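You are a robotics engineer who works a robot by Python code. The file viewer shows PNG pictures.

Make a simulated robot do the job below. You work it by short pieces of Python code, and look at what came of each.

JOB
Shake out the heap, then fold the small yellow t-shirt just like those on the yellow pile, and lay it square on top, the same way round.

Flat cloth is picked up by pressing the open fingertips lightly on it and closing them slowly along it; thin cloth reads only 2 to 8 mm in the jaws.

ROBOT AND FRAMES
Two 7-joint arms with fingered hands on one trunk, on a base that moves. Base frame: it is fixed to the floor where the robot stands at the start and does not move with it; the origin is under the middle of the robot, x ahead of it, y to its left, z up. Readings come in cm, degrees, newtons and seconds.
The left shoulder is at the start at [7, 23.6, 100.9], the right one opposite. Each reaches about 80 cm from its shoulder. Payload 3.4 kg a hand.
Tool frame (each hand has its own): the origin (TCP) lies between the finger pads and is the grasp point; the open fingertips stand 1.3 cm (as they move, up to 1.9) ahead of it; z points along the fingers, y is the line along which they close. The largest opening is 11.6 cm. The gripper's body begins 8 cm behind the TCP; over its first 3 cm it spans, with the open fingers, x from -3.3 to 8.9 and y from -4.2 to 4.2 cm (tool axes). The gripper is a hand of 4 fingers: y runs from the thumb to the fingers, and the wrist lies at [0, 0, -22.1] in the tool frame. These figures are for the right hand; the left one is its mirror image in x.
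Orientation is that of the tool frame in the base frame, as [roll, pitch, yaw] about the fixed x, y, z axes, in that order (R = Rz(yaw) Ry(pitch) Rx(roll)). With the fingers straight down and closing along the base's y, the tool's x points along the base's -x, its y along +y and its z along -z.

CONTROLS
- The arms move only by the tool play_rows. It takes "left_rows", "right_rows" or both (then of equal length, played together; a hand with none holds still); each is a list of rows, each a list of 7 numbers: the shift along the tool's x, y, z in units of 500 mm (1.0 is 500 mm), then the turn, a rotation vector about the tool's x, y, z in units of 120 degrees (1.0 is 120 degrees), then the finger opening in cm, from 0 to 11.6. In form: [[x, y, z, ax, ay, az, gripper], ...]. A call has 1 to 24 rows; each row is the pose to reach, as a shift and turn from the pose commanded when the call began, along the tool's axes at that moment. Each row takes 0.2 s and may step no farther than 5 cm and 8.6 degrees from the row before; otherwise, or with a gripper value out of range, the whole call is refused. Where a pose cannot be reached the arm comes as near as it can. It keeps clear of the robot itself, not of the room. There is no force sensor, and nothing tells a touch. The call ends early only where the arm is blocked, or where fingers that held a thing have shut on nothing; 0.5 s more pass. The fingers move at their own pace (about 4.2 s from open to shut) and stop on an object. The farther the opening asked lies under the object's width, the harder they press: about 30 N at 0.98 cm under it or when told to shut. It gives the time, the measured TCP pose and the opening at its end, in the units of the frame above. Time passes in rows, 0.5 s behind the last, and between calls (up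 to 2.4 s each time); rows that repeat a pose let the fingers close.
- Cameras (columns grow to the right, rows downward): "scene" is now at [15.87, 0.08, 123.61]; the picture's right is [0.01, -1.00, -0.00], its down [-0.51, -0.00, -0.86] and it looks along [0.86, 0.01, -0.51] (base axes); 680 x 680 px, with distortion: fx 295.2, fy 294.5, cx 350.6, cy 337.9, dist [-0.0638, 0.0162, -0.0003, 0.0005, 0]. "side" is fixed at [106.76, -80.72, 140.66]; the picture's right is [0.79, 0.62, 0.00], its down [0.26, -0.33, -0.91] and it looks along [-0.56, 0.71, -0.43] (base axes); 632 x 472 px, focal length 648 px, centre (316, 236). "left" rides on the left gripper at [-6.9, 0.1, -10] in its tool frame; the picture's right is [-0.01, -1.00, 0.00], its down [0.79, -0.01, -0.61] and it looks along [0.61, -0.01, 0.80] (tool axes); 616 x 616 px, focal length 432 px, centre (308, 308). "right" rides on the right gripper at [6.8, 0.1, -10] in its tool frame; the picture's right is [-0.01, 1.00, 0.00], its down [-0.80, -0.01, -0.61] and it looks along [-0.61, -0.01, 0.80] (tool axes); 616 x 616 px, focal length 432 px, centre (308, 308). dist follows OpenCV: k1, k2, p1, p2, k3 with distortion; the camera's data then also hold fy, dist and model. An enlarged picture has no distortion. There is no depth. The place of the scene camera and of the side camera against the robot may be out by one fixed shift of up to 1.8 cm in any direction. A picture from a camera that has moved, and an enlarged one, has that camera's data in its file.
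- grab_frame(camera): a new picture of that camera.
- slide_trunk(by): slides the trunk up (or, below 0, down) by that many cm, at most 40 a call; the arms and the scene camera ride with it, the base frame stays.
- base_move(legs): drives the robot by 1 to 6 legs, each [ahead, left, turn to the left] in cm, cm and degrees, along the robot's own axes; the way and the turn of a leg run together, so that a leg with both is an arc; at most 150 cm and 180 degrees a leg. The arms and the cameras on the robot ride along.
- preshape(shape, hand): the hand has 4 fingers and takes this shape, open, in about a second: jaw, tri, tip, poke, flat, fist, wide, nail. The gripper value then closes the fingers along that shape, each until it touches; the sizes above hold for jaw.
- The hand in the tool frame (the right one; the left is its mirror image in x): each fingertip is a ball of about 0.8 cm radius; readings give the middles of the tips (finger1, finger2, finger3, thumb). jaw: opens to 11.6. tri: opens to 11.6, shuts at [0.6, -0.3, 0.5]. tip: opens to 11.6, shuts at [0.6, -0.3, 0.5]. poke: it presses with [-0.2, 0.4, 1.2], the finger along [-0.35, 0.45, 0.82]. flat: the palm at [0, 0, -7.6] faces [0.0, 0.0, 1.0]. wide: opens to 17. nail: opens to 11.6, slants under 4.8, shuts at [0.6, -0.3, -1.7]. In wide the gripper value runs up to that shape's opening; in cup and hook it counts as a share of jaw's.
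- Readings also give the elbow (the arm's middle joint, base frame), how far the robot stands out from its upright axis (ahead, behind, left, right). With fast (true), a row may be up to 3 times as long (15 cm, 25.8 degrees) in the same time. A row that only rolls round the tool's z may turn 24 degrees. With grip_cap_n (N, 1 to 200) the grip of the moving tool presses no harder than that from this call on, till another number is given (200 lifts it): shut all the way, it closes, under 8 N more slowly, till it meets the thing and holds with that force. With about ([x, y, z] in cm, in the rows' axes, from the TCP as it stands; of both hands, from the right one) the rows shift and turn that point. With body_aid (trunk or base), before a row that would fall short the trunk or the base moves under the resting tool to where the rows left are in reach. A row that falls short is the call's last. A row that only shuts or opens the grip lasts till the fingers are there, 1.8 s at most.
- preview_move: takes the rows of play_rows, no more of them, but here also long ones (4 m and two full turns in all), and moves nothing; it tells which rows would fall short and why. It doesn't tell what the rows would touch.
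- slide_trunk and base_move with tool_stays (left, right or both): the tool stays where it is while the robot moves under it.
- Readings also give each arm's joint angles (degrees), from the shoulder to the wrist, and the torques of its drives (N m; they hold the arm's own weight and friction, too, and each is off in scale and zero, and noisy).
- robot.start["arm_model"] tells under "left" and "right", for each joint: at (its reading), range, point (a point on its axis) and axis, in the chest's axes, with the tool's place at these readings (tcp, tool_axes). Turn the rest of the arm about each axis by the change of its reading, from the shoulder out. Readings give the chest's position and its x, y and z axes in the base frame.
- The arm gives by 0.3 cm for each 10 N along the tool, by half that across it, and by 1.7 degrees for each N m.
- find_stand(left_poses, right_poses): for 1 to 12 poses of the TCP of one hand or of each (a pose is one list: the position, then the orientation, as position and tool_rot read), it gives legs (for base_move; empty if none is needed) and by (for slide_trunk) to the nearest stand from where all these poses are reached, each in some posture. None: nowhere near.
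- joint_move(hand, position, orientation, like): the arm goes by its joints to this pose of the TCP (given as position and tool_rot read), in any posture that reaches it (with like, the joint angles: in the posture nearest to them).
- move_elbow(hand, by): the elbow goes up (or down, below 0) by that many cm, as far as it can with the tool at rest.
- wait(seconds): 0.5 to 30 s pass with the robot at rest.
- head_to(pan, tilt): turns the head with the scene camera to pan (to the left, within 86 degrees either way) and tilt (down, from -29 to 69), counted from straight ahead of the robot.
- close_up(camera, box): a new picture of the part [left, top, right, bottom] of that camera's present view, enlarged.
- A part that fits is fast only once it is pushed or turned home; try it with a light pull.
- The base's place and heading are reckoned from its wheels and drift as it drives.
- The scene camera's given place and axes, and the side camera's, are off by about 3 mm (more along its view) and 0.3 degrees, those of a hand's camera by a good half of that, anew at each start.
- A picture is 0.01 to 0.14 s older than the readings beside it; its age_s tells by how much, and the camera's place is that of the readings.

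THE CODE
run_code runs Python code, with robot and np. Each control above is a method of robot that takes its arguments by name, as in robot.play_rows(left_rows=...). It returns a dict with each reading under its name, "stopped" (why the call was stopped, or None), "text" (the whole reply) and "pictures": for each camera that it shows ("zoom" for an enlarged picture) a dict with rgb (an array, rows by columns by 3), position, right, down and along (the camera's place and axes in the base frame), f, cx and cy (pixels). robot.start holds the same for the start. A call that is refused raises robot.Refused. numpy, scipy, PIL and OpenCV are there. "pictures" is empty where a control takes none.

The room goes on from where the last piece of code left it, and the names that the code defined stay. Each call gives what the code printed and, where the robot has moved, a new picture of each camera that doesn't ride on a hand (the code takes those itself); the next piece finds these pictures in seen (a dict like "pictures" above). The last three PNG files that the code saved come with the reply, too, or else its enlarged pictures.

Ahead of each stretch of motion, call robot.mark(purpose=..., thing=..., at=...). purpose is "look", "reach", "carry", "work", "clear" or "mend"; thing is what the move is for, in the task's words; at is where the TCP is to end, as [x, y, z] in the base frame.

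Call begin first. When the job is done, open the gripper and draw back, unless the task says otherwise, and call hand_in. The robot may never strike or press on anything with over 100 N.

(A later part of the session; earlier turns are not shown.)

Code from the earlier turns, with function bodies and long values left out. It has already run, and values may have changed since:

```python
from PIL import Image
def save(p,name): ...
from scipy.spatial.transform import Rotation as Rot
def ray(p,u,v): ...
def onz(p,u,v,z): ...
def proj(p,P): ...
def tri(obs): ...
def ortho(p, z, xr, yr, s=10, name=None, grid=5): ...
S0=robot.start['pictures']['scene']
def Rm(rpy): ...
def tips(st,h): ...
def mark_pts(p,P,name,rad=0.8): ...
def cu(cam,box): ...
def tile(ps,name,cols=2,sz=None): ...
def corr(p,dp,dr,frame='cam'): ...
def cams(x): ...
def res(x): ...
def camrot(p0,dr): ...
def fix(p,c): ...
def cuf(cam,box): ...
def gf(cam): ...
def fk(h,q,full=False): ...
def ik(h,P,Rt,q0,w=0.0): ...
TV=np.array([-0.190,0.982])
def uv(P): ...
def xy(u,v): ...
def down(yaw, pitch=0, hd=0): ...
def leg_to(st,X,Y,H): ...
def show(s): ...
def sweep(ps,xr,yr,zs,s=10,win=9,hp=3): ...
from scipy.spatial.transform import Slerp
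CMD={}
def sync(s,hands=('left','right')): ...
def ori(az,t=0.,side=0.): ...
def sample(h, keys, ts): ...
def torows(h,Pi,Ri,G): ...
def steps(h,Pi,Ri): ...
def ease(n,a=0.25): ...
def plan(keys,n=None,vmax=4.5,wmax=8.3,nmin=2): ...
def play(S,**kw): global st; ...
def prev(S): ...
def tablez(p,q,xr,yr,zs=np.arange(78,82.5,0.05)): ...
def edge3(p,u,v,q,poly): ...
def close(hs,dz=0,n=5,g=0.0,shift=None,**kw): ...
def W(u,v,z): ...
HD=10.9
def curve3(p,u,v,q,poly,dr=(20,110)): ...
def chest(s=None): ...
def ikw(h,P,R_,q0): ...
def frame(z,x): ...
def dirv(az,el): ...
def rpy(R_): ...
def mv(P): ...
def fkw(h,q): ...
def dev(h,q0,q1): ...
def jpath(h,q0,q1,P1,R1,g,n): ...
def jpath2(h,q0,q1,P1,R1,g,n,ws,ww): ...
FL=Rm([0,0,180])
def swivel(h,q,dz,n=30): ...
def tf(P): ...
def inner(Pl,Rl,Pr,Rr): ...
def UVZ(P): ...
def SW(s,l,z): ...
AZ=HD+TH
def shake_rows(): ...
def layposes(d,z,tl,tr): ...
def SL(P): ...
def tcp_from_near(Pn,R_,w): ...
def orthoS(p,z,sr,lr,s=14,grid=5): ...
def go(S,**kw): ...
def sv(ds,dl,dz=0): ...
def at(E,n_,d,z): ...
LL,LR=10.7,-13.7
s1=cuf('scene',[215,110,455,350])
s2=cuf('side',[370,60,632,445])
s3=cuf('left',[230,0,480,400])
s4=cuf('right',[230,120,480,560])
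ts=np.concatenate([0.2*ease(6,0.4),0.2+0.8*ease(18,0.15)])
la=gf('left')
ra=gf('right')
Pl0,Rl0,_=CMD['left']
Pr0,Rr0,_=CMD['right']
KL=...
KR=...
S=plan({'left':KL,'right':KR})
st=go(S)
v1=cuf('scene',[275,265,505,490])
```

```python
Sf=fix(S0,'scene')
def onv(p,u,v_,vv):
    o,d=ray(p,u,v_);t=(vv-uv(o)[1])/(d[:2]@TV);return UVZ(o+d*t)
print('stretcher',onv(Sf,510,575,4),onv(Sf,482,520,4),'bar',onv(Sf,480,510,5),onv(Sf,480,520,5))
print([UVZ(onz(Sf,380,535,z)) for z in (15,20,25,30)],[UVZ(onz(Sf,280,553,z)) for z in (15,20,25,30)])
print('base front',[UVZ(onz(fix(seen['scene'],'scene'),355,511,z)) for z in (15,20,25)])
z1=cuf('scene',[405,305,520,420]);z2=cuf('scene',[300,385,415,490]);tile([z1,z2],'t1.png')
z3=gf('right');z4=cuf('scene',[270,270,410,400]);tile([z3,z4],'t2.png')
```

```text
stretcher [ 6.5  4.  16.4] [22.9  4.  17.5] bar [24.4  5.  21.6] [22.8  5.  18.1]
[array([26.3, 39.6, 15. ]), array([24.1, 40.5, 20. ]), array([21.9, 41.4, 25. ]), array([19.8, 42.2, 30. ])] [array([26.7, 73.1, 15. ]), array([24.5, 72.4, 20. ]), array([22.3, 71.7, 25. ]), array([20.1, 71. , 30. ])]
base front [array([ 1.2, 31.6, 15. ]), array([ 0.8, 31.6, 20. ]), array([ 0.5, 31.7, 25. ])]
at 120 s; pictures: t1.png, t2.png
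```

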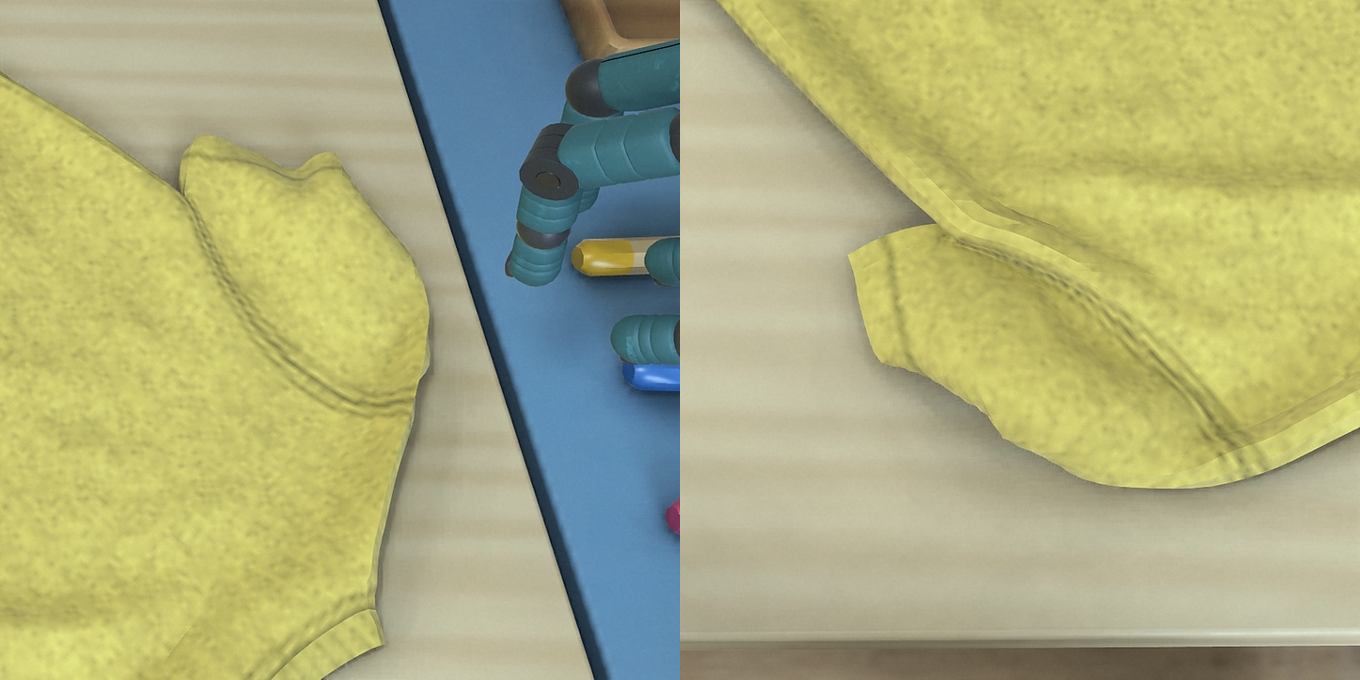

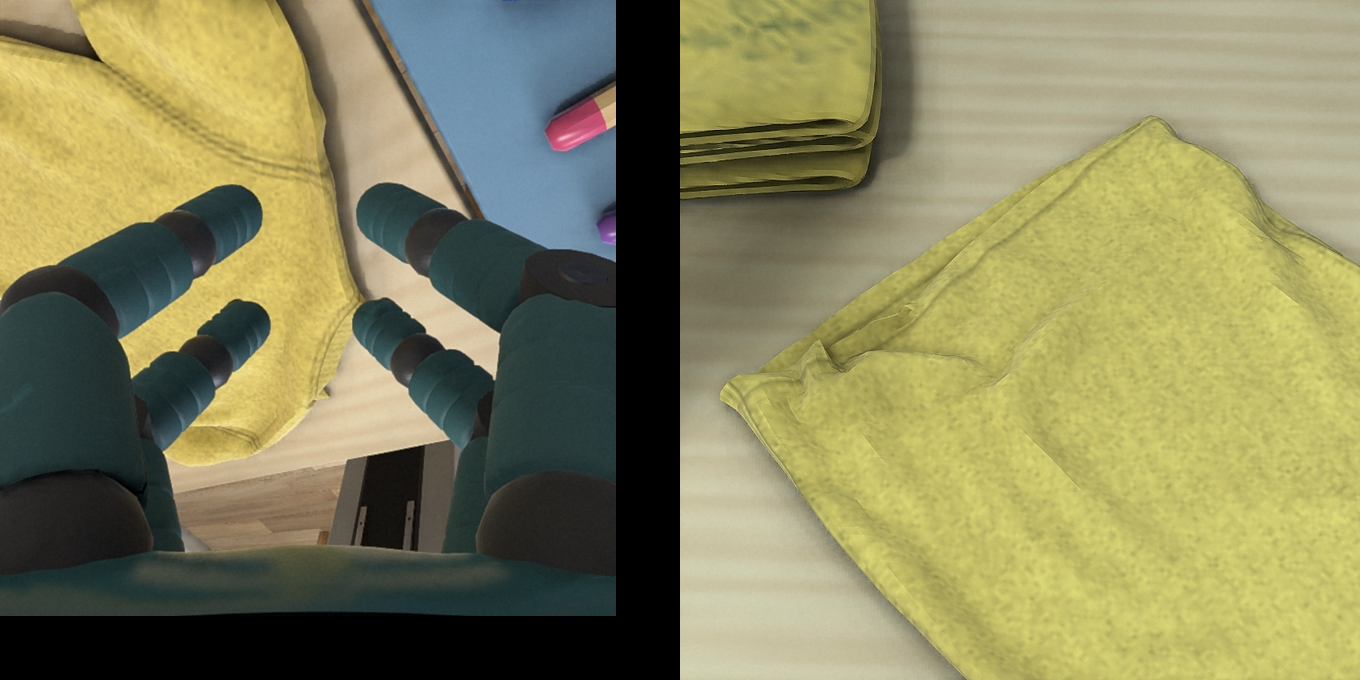

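```python
T=xy(-5.5,33.5);lg=leg_to(st,T[0],T[1],HD-12);print(lg)
robot.mark(purpose='reach',thing='right side of the yellow t-shirt',at=[float(v) for v in SW(17,-15,81.4)])
st=robot.base_move(legs=[lg]);sync(st);show(st)
st=robot.head_to(pan=0,tilt=66);sync(st)
v1=gf('scene');Image.fromarray(orthoS(v1,80.6,[-28,34],[-30,30],14)).save('o1.png')
```

```text
[15.824823615930404, 2.94245121323762, -11.6]
stopped None | clock 121.8 | left_position [84.52, 6.81, 97.03] | left_tool_rot [179.9, 0.1, 56.4] | left_width 2.54 | left_joint angles [91.3, 58.9, -99.6, 100.8, -91.0, 81.3, -171.0] | right_position [80.09, -51.15, 93.36] | right_tool_rot [-164.7, -0.1, -36.7] | right_width 2.44 | right_joint angles [47.0, 77.1, -59.2, 113.1, -97.4, 68.5, -21.0] | robot x, y, heading [35.66, -19.83, -0.9] | chest position [36.39, -20.25, 123.92] |
at 123 s; pictures: scene, side, o1.png
```

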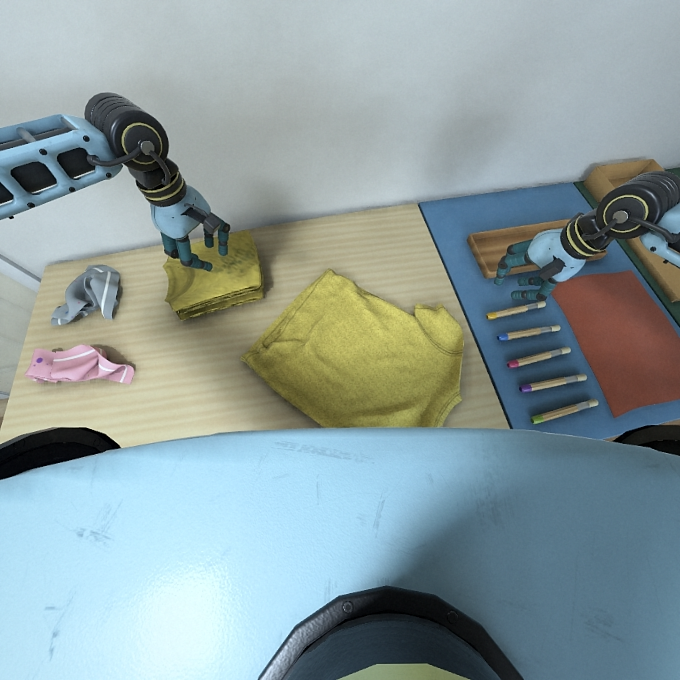

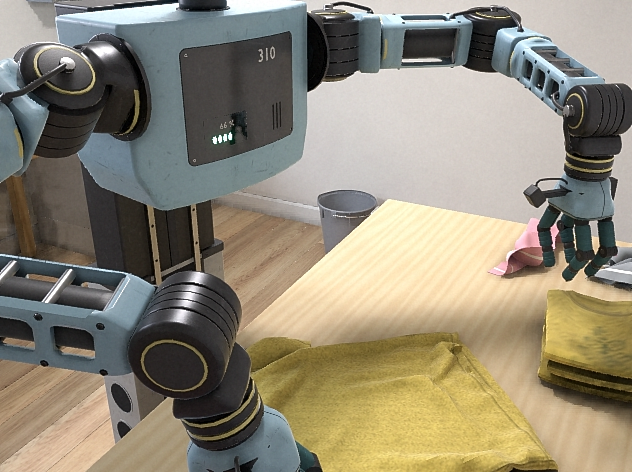

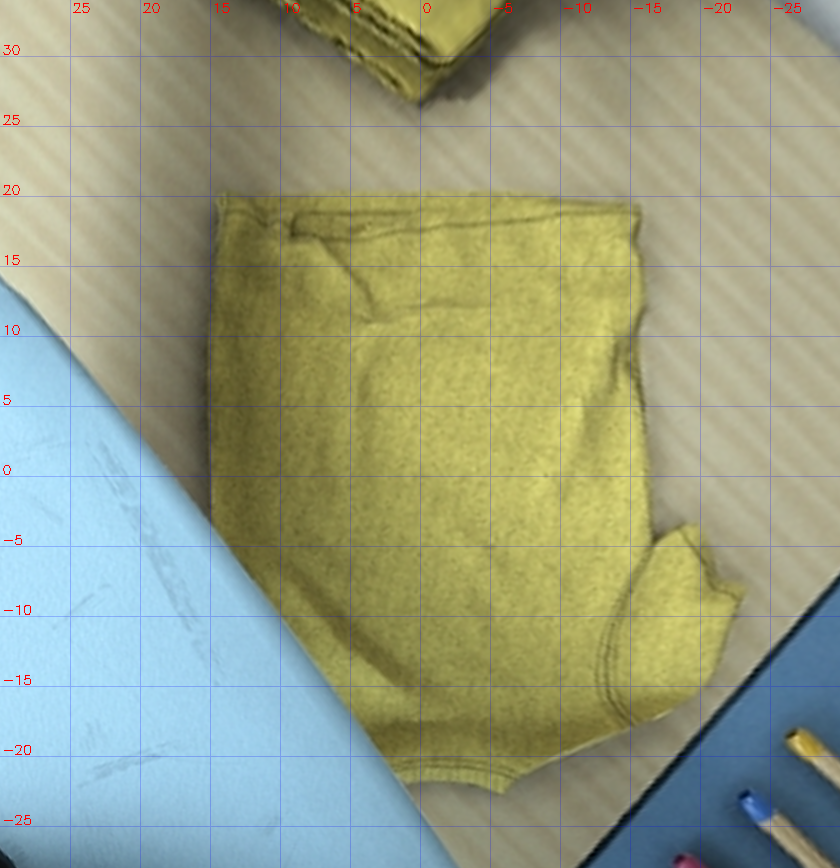

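```python
RLh=ori(AZ-90,0)@FL;RRs=ori(AZ+68,0)
PLp=SW(16.5,-15.0,87.5);PRp=SW(-11.3,-21.0,88)
S=plan({'left':[(1,PLp,RLh,2.0)],'right':[(1,PRp,RRs,2.0)]})
ext={'left':[(SW(16.5,-15,81.3),RLh),(SW(16.5,-9,87),RLh),(SW(16.5,-3.4,82.5),ori(AZ-90,20)@FL)],'right':[(SW(-11.3,-21,81.3),RRs),(SW(-11.3,-10,90),ori(AZ+90,0)),(SW(-11.3,1.3,82.5),ori(AZ+112,-18))]}
Sx={h:(np.vstack([S[h][0],[e_[0] for e_ in ext[h]]]),np.concatenate([S[h][1],[e_[1] for e_ in ext[h]]]),np.append(S[h][2],[2,2,2])) for h in S}
r=prev(Sx)
for h in S:
    q=st[h+'_joint angles']
    for P,R_ in zip(Sx[h][0][-4:],Sx[h][1][-4:]): q,e=ikw(h,P,R_,q);print(h,q.round(),round(e,1))
if r['text'].startswith('every'):
    st=go(S);la=gf('left');ra=gf('right');tile([la,ra],'t1.png')
    o1=orthoS(la,80.5,[6,24],[-22,-6],30,1);o2=orthoS(ra,80.7,[-20,-2],[-28,-12],30,1);tile([o1,o2],'t2.png')
```

```text
15 every row is in reach
left fingertips at the last pose, as now bent (base frame): [[82.1, -12.4, 82.7], [84.4, -9.3, 82.7], [81.4, -7.1, 81.4], [79.1, -10.1, 81.4]]
right fingertips at the last pose, as now bent (base frame): [[63.6, -27.7, 82.7], [62.7, -31.4, 82.6], [58.9, -30.4, 81.4], [59.9, -26.8, 81.4]]
left [  79.    8. -100.   57.  -93.   74. -167.] 0.0
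left [  72.    3. -102.   45.  -95.   68. -171.] 0.0
left [  80.   22. -102.   79.  -97.   73. -157.] 0.0
left [  69.   44. -104.  106. -127.   52. -141.] 0.0
right [  57.   54.  -75.  108. -112.   84.  -69.] 0.0
right [  51.   50.  -79.  100. -118.   76.  -71.] 0.0
right [  56.   52.  -79.  127. -116.   89.  -70.] 0.0
right [  48.   34. -106.  132. -158.   96.  -61.] 0.0
12 every row is in reach
left fingertips at the last pose, as now bent (base frame): [[91.3, -19.3, 87.0], [93.6, -16.3, 87.0], [90.4, -13.9, 87.1], [88.1, -16.9, 87.1]]
right fingertips at the last pose, as now bent (base frame): [[81.6, -43.2, 87.6], [78.4, -45.2, 87.5], [76.3, -41.7, 87.6], [79.5, -39.8, 87.5]]
left n 12 pos [90.87, -16.64, 87.43] err [-0.02 -0.06 -0.07] rot err 0.2 w 1.95 q [78.4, 8.7, -99.3, 57.8, -94.2, 74.7, -165.9]
right n 12 pos [78.95, -42.44, 87.98] err [ 0.02 -0.05 -0.02] rot err 0.2 w 1.85 q [53.2, 53.2, -71.0, 108.4, -114.0, 85.9, -69.0]
at 126 s; pictures: scene, side, t1.png, t2.png
```

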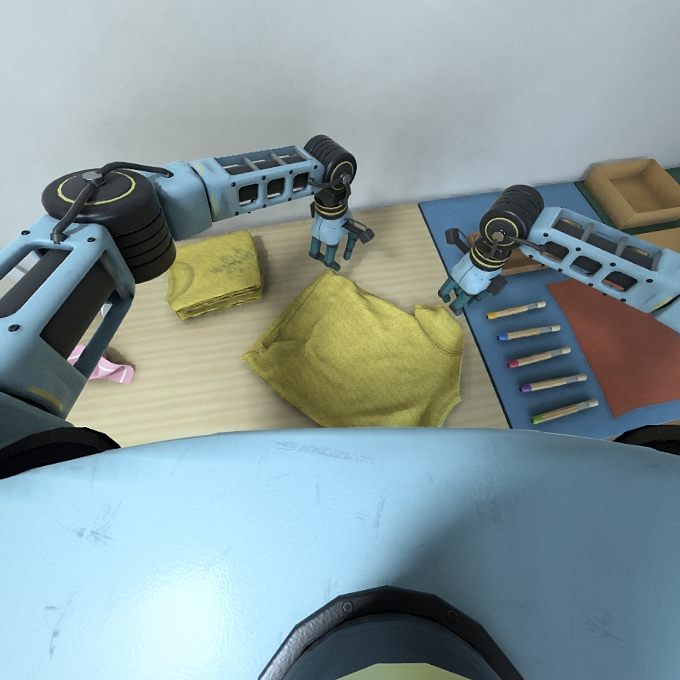

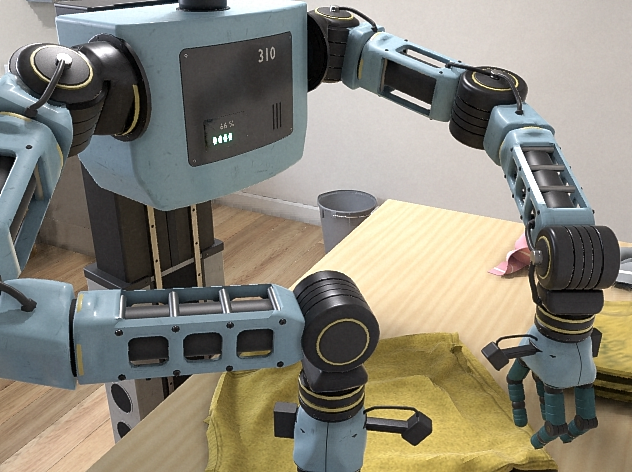

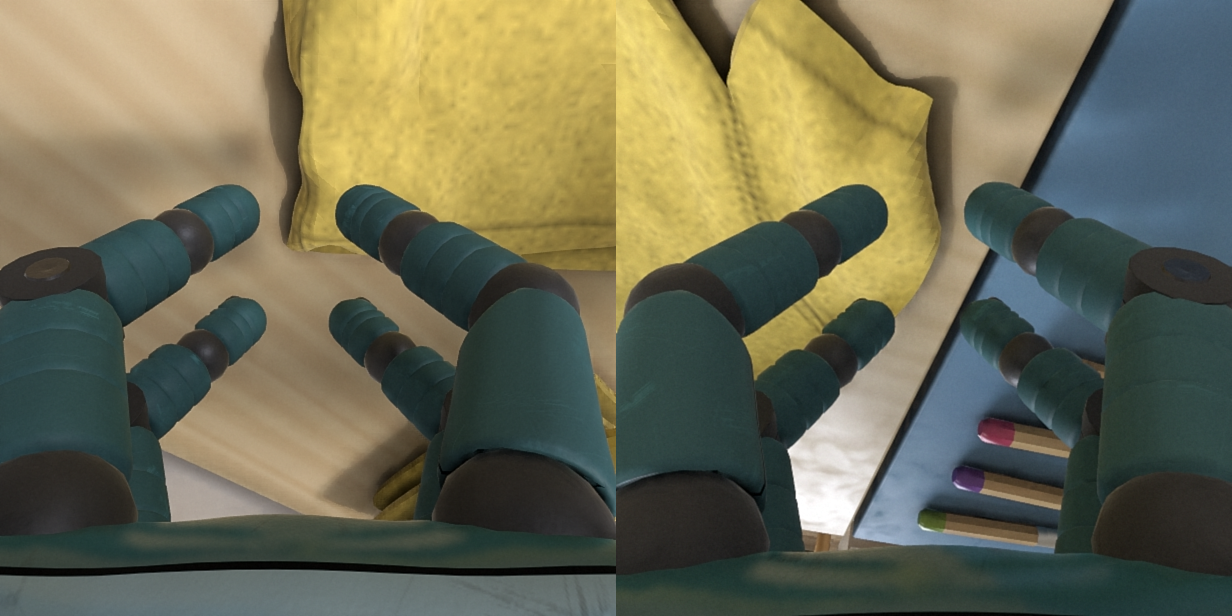

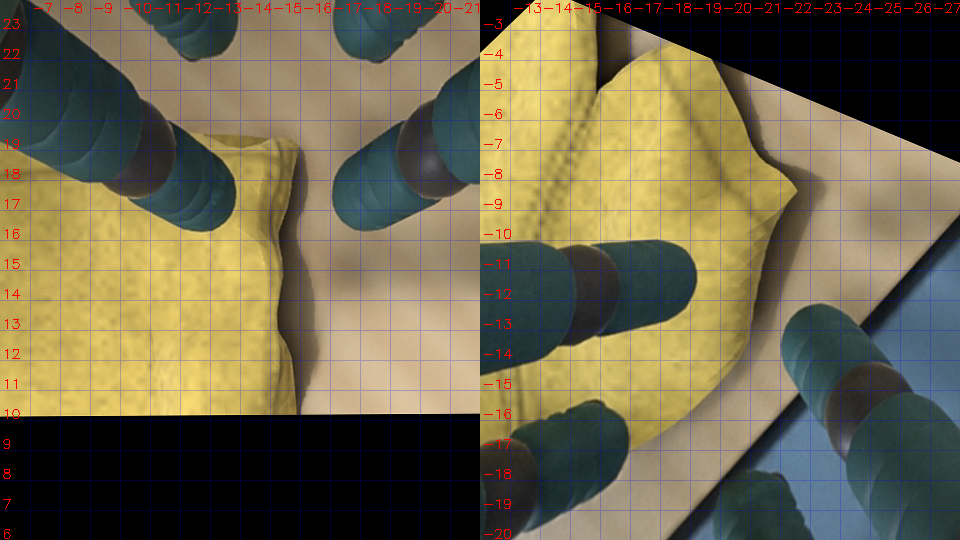

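```python
def nv(deg): return np.array([np.cos(np.radians(deg)),np.sin(np.radians(deg))])
nL=nv(92);EL=np.array([16.3,-15.4]);nR=nv(76);ER=np.array([-11.2,-21.55])
RLh=ori(AZ-88,0)@FL;RRs=ori(AZ+76,0)
S=plan({'left':[(0.6,at(EL,nL,0.6,83.4),RLh,2.0),(1,at(EL,nL,0.6,81.4),RLh,2.0)],'right':[(0.6,at(ER,nR,0.6,83.6),RRs,2.0),(1,at(ER,nR,0.6,81.35),RRs,2.0)]},n=6)
robot.mark(purpose='reach',thing='right side of the yellow t-shirt: hem corner and sleeve',at=[float(v) for v in at(EL,nL,0.6,81.4)])
st=go(S);print([SL(t) for t in tips(st,'left')],[SL(t) for t in tips(st,'right')])
la=gf('left');ra=gf('right')
st=close(['left','right'],dz=-0.35,n=5,shift={'left':sv(*(0.5*nL)),'right':sv(*(0.5*nR))})
lb=gf('left');rb=gf('right');tile([la,ra,lb,rb],'t1.png')
```

```text
6 every row is in reach
left fingertips at the last pose, as now bent (base frame): [[91.0, -19.3, 80.9], [93.2, -16.2, 80.9], [90.2, -14.1, 80.9], [88.0, -17.2, 80.9]]
right fingertips at the last pose, as now bent (base frame): [[81.7, -42.4, 80.8], [78.7, -44.8, 80.8], [76.5, -42.0, 80.8], [79.4, -39.7, 80.8]]
left n 6 pos [90.57, -16.7, 81.51] err [-0.03 -0.07  0.11] rot err 0.4 w 1.95 q [72.0, 4.1, -101.2, 48.0, -95.9, 69.0, -167.8]
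right n 6 pos [79.02, -42.13, 81.54] err [-0.03  0.04  0.19] rot err 0.3 w 1.95 q [49.1, 49.4, -75.4, 100.5, -119.0, 77.6, -78.8]
[array([ 14.4, -16.6,  81. ]), array([ 18.2, -16.6,  81. ]), array([ 18.1, -13. ,  81.2]), array([ 14.4, -13.2,  80.9])] [array([ -9.6, -23.1,  81. ]), array([-13.3, -22.3,  81. ]), array([-12.4, -18.8,  81.1]), array([ -8.8, -19.7,  81.2])]
left n 6 pos [90.19, -16.43, 81.22] err [-0.   -0.08  0.17] rot err 0.4 w 1.39 q [71.9, 5.5, -101.6, 50.5, -96.5, 68.5, -166.4]
right n 6 pos [78.87, -41.88, 81.24] err [ 0.13 -0.1   0.24] rot err 0.3 w 1.42 q [48.8, 49.1, -75.6, 100.6, -119.6, 77.5, -78.1]
at 130 s; pictures: scene, side, t1.png
```

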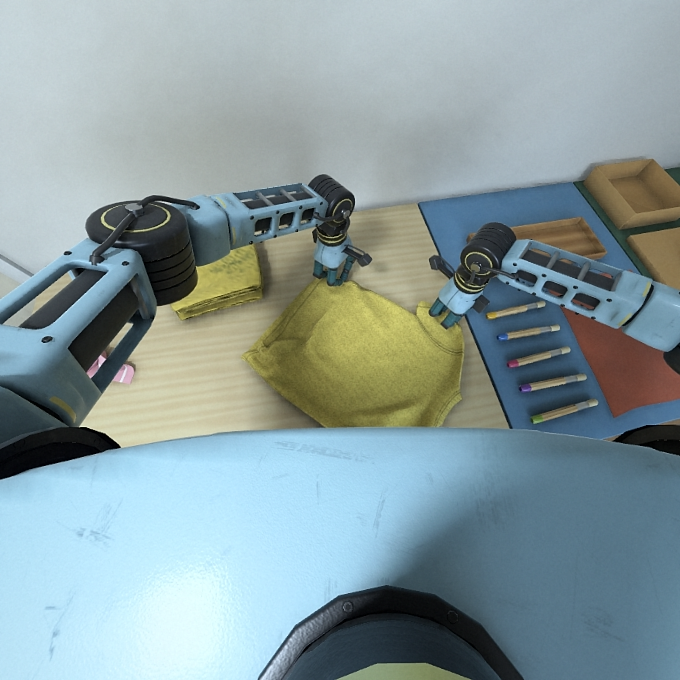

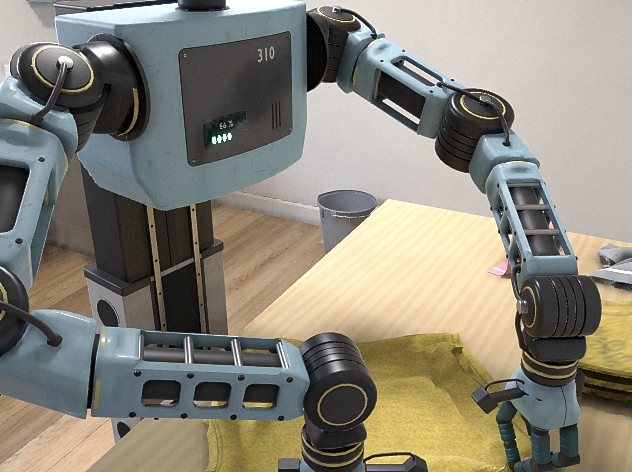

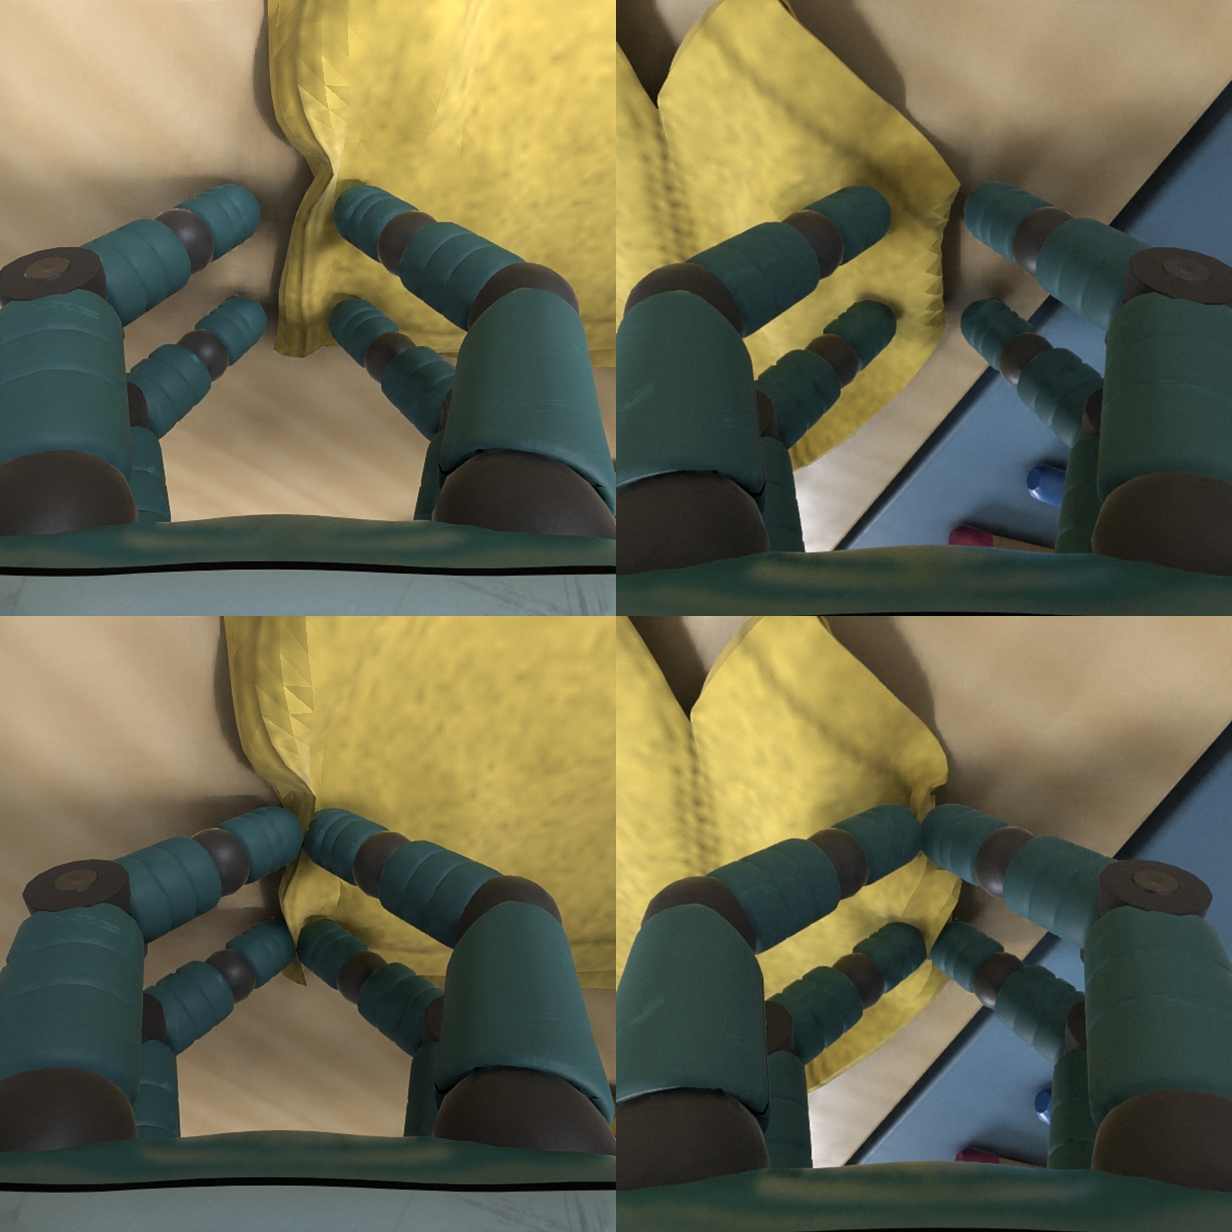

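```python
def arc(P0,P1,h,f):
    th=np.pi*f;m=(1-np.cos(th))/2
    P=P0+(P1-P0)*m;P[2]+=h*np.sin(th);return P
def arcS(h,P1,R1,hgt,fs,start=None):
    P0,R0_=start if start else CMD[h][:2]
    sl=Slerp([0,1],Rot.from_matrix([R0_,R1]))
    return (np.array([arc(P0.copy(),P1,hgt,f) for f in fs]),sl((1-np.cos(np.pi*np.array(fs)))/2).as_matrix(),np.zeros(len(fs)))
stL=(CMD['left'][0].copy(),CMD['left'][1].copy());stR=(CMD['right'][0].copy(),CMD['right'][1].copy())
PL1=SW(16.3,-3.2,82.6);RL1=ori(AZ-90,22)@FL;PR1=SW(-11.1,2.0,82.8);RR1=ori(AZ+104,-18)
fs=0.4*ease(6,0.3)
S={'left':arcS('left',PL1,RL1,4.0,fs,stL),'right':arcS('right',PR1,RR1,7.5,fs,stR)}
robot.mark(purpose='work',thing='yellow t-shirt: fold the right side in',at=[float(v) for v in PR1])
st=go(S)
tile([gf('left'),gf('right')],'t1.png')
```

```text
6 every row is in reach
left fingertips at the last pose, as now bent (base frame): [[86.5, -16.0, 85.4], [88.8, -12.9, 85.4], [87.7, -12.1, 85.2], [85.4, -15.0, 85.1]]
right fingertips at the last pose, as now bent (base frame): [[74.2, -36.2, 88.7], [71.9, -39.2, 88.6], [70.7, -38.1, 88.4], [73.1, -35.2, 88.6]]
left n 6 pos [87.09, -14.12, 85.39] err [-0.05 -0.09  0.  ] rot err 0.3 w 1.39 q [78.6, 23.9, -104.0, 82.8, -102.2, 63.6, -151.8]
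right n 6 pos [72.56, -37.2, 88.8] err [ 0.06 -0.05  0.05] rot err 0.2 w 1.39 q [52.2, 51.6, -77.2, 126.0, -125.1, 90.6, -67.2]
at 132 s; pictures: scene, side, t1.png
```

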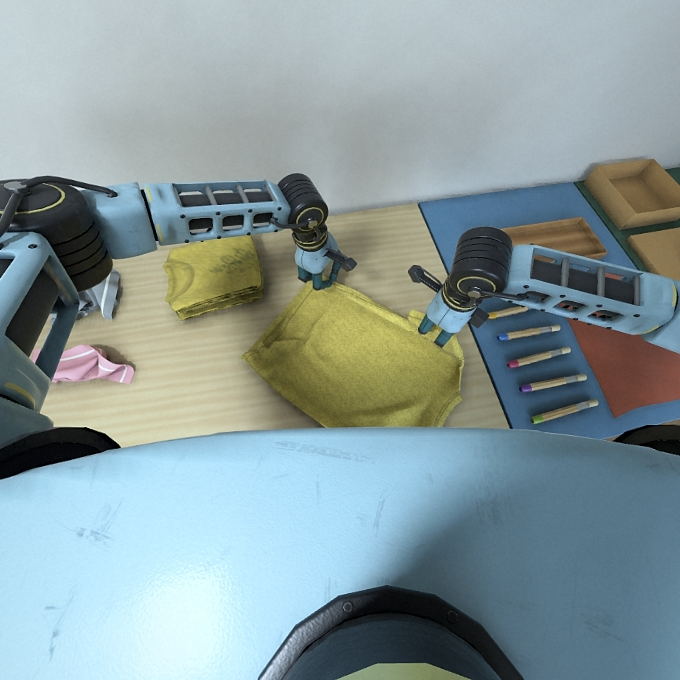

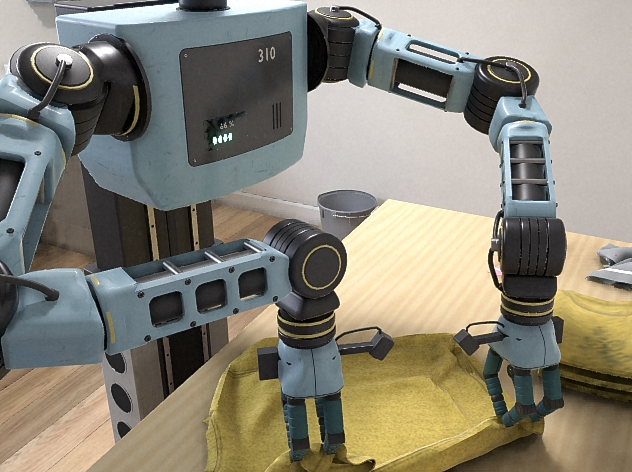

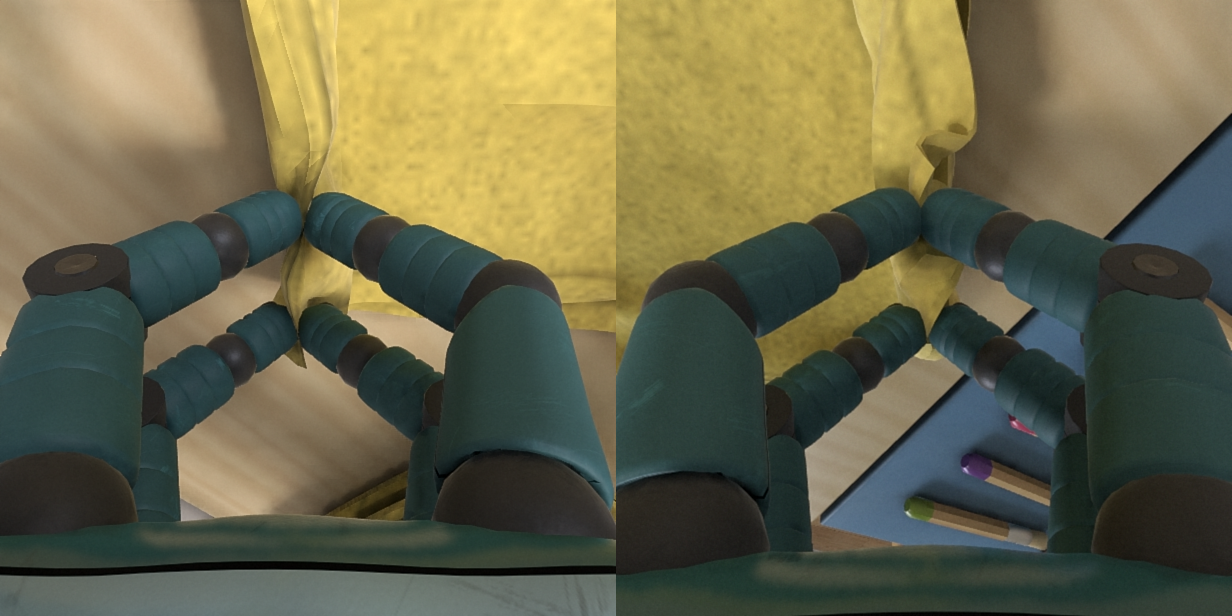

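```python
fs=0.4+0.6*ease(9,0.25)
S={'left':arcS('left',PL1,RL1,4.0,fs,stL),'right':arcS('right',PR1,RR1,7.5,fs,stR)}
st=go(S)
la=gf('left');ra=gf('right');tile([la,ra],'t1.png')
v1=cuf('scene',[240,240,480,440]);Image.fromarray(orthoS(v1,81,[-28,28],[-24,22],16)).save('o1.png')
```

```text
9 every row is in reach
left fingertips at the last pose, as now bent (base frame): [[80.7, -11.5, 82.7], [83.0, -8.6, 82.8], [82.0, -7.8, 82.2], [79.7, -10.6, 82.1]]
right fingertips at the last pose, as now bent (base frame): [[62.0, -26.9, 82.8], [60.7, -30.5, 82.8], [59.3, -29.9, 82.3], [60.7, -26.4, 82.4]]
left n 9 pos [81.32, -9.65, 82.57] err [-0.03 -0.02 -0.03] rot err 0.1 w 1.35 q [73.5, 44.5, -109.6, 108.7, -129.8, 48.4, -135.6]
right n 9 pos [60.77, -28.43, 82.76] err [ 0.08 -0.06 -0.04] rot err 0.1 w 1.39 q [58.5, 26.8, -113.7, 130.7, -148.9, 96.0, -44.5]
at 135 s; pictures: scene, side, t1.png, o1.png
```

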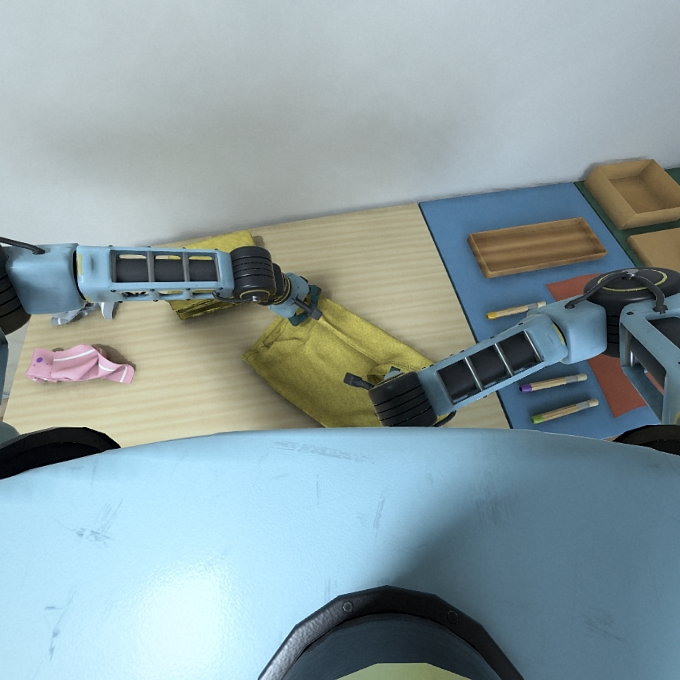

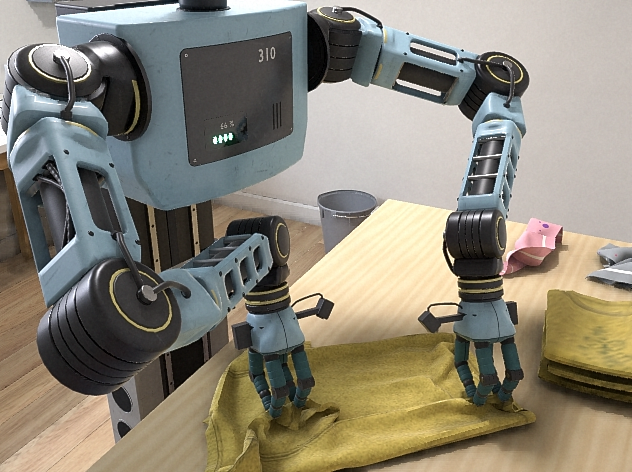

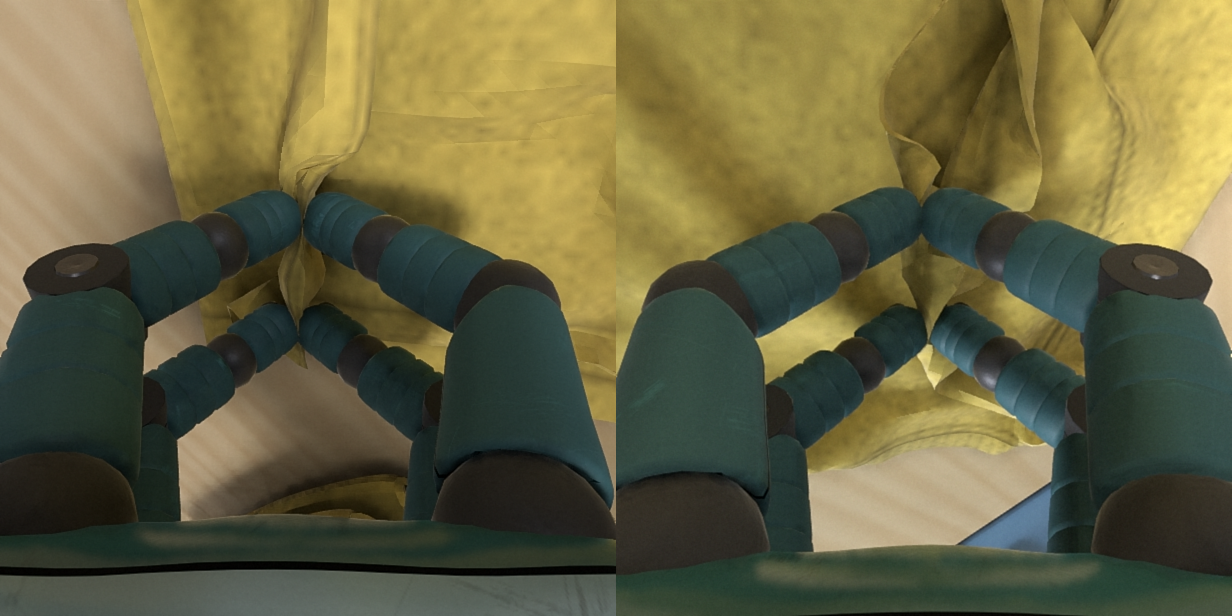

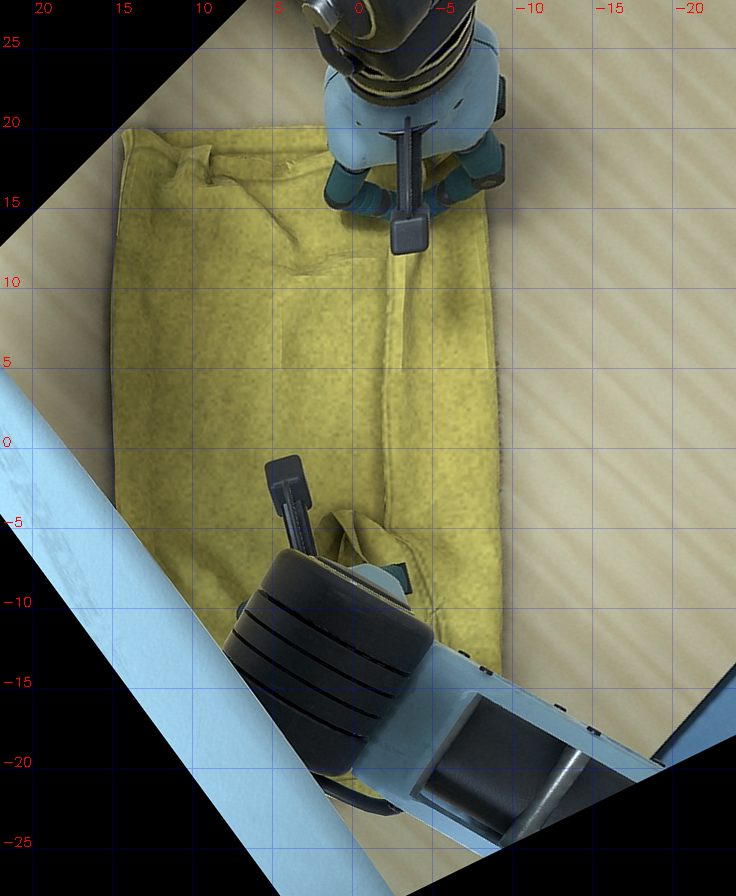

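```python
Pl0,Rl0,_=CMD['left'];Pr0,Rr0,_=CMD['right']
KL=[(0.3,Pl0+sv(0,0.3,0.3),Rl0,2.6),(0.55,Pl0+sv(0,2,1.5),Rl0,2.6),(1,Pl0+sv(0,7,9),ori(AZ-86,8)@FL,2.2)]
KR=[(0.3,Pr0+sv(0,0.3,0.3),Rr0,2.6),(0.55,Pr0+sv(0,1.8,1.7),ori(AZ+104,-14),2.6),(1,Pr0+sv(3,1,7),ori(AZ+100,0),2.2)]
ts=np.arange(1,11)/10;S={'left':sample('left',KL,ts),'right':sample('right',KR,ts)}
robot.mark(purpose='clear',thing='right side of the yellow t-shirt',at=[float(v) for v in KR[-1][1]])
st=go(S)
robot.mark(purpose='reach',thing='left side of the yellow t-shirt',at=[float(v) for v in SW(17,14,81.4)])
st=robot.base_move(legs=[[-11,0,0]]);sync(st);show(st)
v1=cuf('scene',[220,205,470,430]);Image.fromarray(orthoS(v1,81,[-28,28],[-16,26],16)).save('o1.png')
```

```text
10 every row is in reach
left fingertips at the last pose, as now bent (base frame): [[75.3, -7.4, 91.6], [77.4, -4.2, 91.6], [76.2, -3.5, 91.4], [74.0, -6.5, 91.4]]
right fingertips at the last pose, as now bent (base frame): [[63.1, -24.0, 89.6], [61.6, -27.5, 89.5], [60.2, -26.8, 89.6], [61.9, -23.4, 89.6]]
left n 10 pos [75.75, -5.45, 91.59] err [-0.01 -0.04 -0.01] rot err 0.1 w 2.18 q [85.6, 53.4, -105.7, 124.2, -109.0, 69.7, -138.0]
right n 10 pos [61.75, -25.45, 89.74] err [ 0.05 -0.08 -0.06] rot err 0.3 w 2.08 q [62.6, 30.9, -94.2, 131.7, -119.7, 92.3, -52.7]
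stopped None | clock 139.8 | left_position [64.33, -5.25, 91.69] | left_tool_rot [171.9, -0.2, 57.1] | left_width 2.18 | left_joint angles [85.7, 53.4, -105.6, 124.2, -109.0, 69.8, -138.0] | right_position [50.34, -25.3, 89.78] | right_tool_rot [179.9, 0.2, 63.3] | right_width 2.08 | right_joint angles [62.6, 30.9, -94.3, 131.7, -119.8, 92.3, -52.6] | robot x, y, heading [24.7, -20.52, -0.4] | chest position [24.79, -20.1, 123.89] |
at 140 s; pictures: scene, side, o1.png
```

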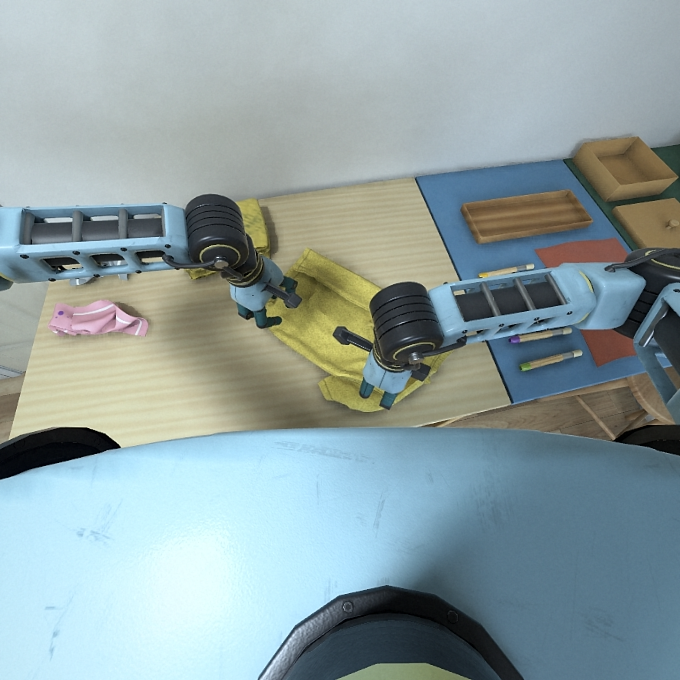

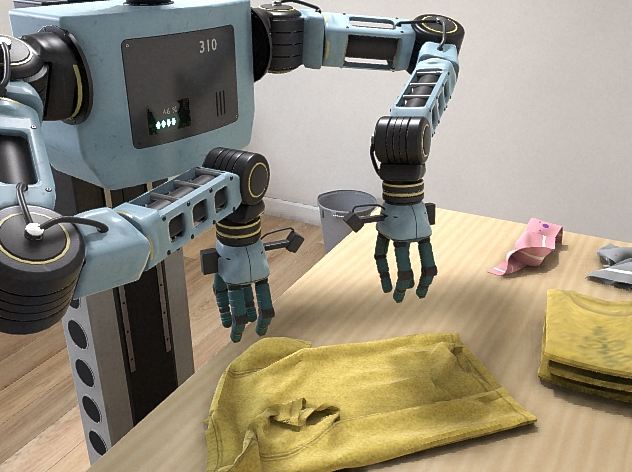

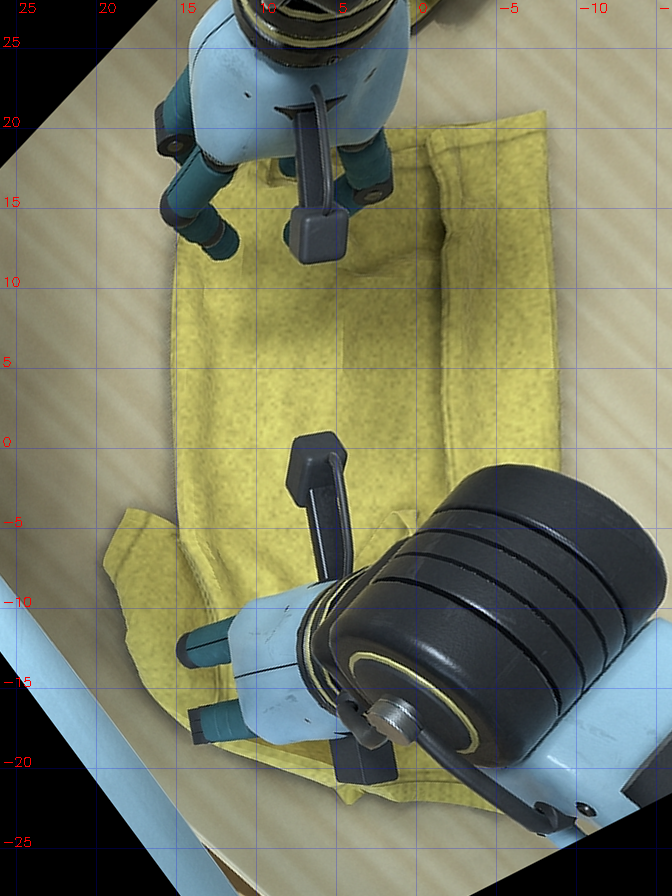

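```python
z1=cuf('side',[195,330,385,472]);z2=gf('right');tile([z1,z2],'t1.png')
z3=cuf('side',[360,310,560,460]);z4=gf('left');tile([z3,z4],'t2.png')
Image.fromarray(orthoS(gf('side'),81,[-28,28],[-16,26],16)).save('o1.png')
```

```text
at 140 s; pictures: t1.png, t2.png, o1.png
```

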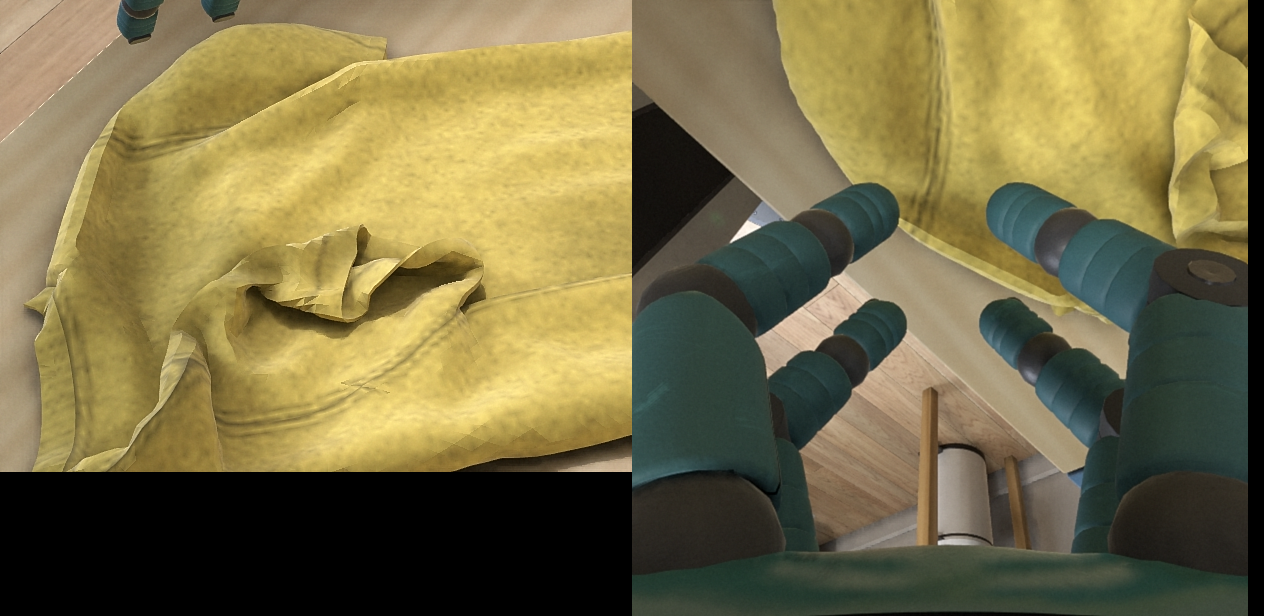

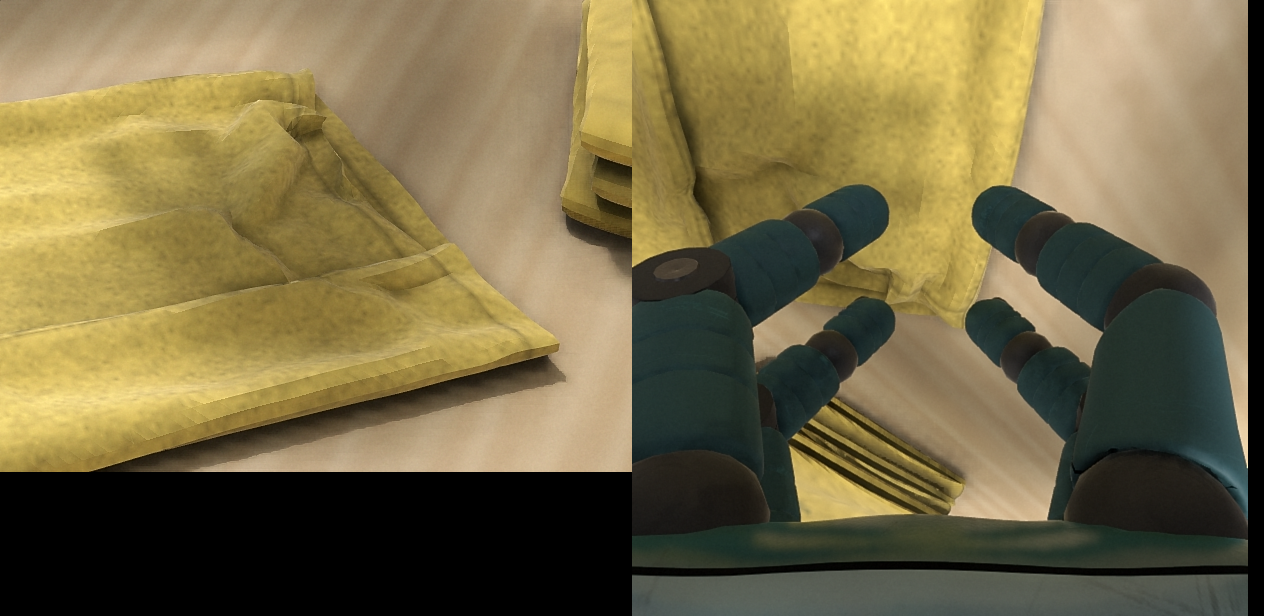

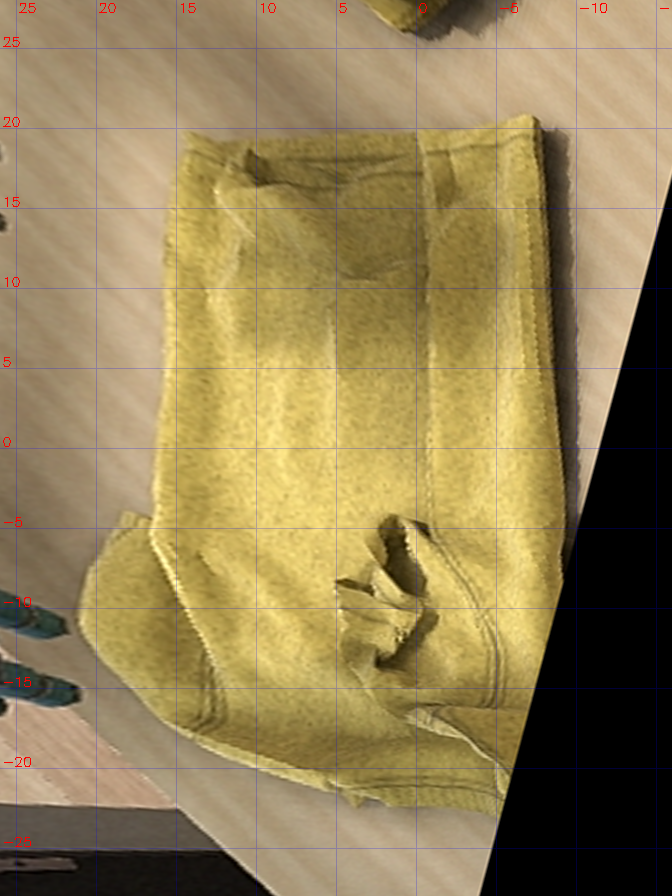

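```python
RRs=ori(AZ+92,0)
S=plan({'right':[(1,SW(-10,-1.5,88),RRs,0.0)]},vmax=3.5)
robot.mark(purpose='mend',thing='right sleeve of the yellow t-shirt: stroke it flat',at=[float(v) for v in SW(-11,7,82.3)])
st=go(S);ra=gf('right');rz=cuf('right',[130,30,470,370]);sz=cuf('side',[255,380,365,462]);tile([ra,rz],'t1.png');save(sz,'z.png')
Image.fromarray(orthoS(rz,82,[-20,-2],[-8,10],34,1)).save('o1.png')
```

```text
6 every row is in reach
right fingertips at the last pose, as now bent (base frame): [[66.9, -29.2, 87.5], [64.7, -32.3, 87.4], [61.6, -30.1, 87.4], [63.8, -27.0, 87.4]]
right n 6 pos [64.28, -29.63, 87.95] err [ 0.13 -0.03 -0.05] rot err 0.2 w 0.0 q [65.8, 36.2, -88.6, 109.7, -113.0, 84.4, -71.2]
at 142 s; pictures: scene, side, t1.png, z.png, o1.png
```

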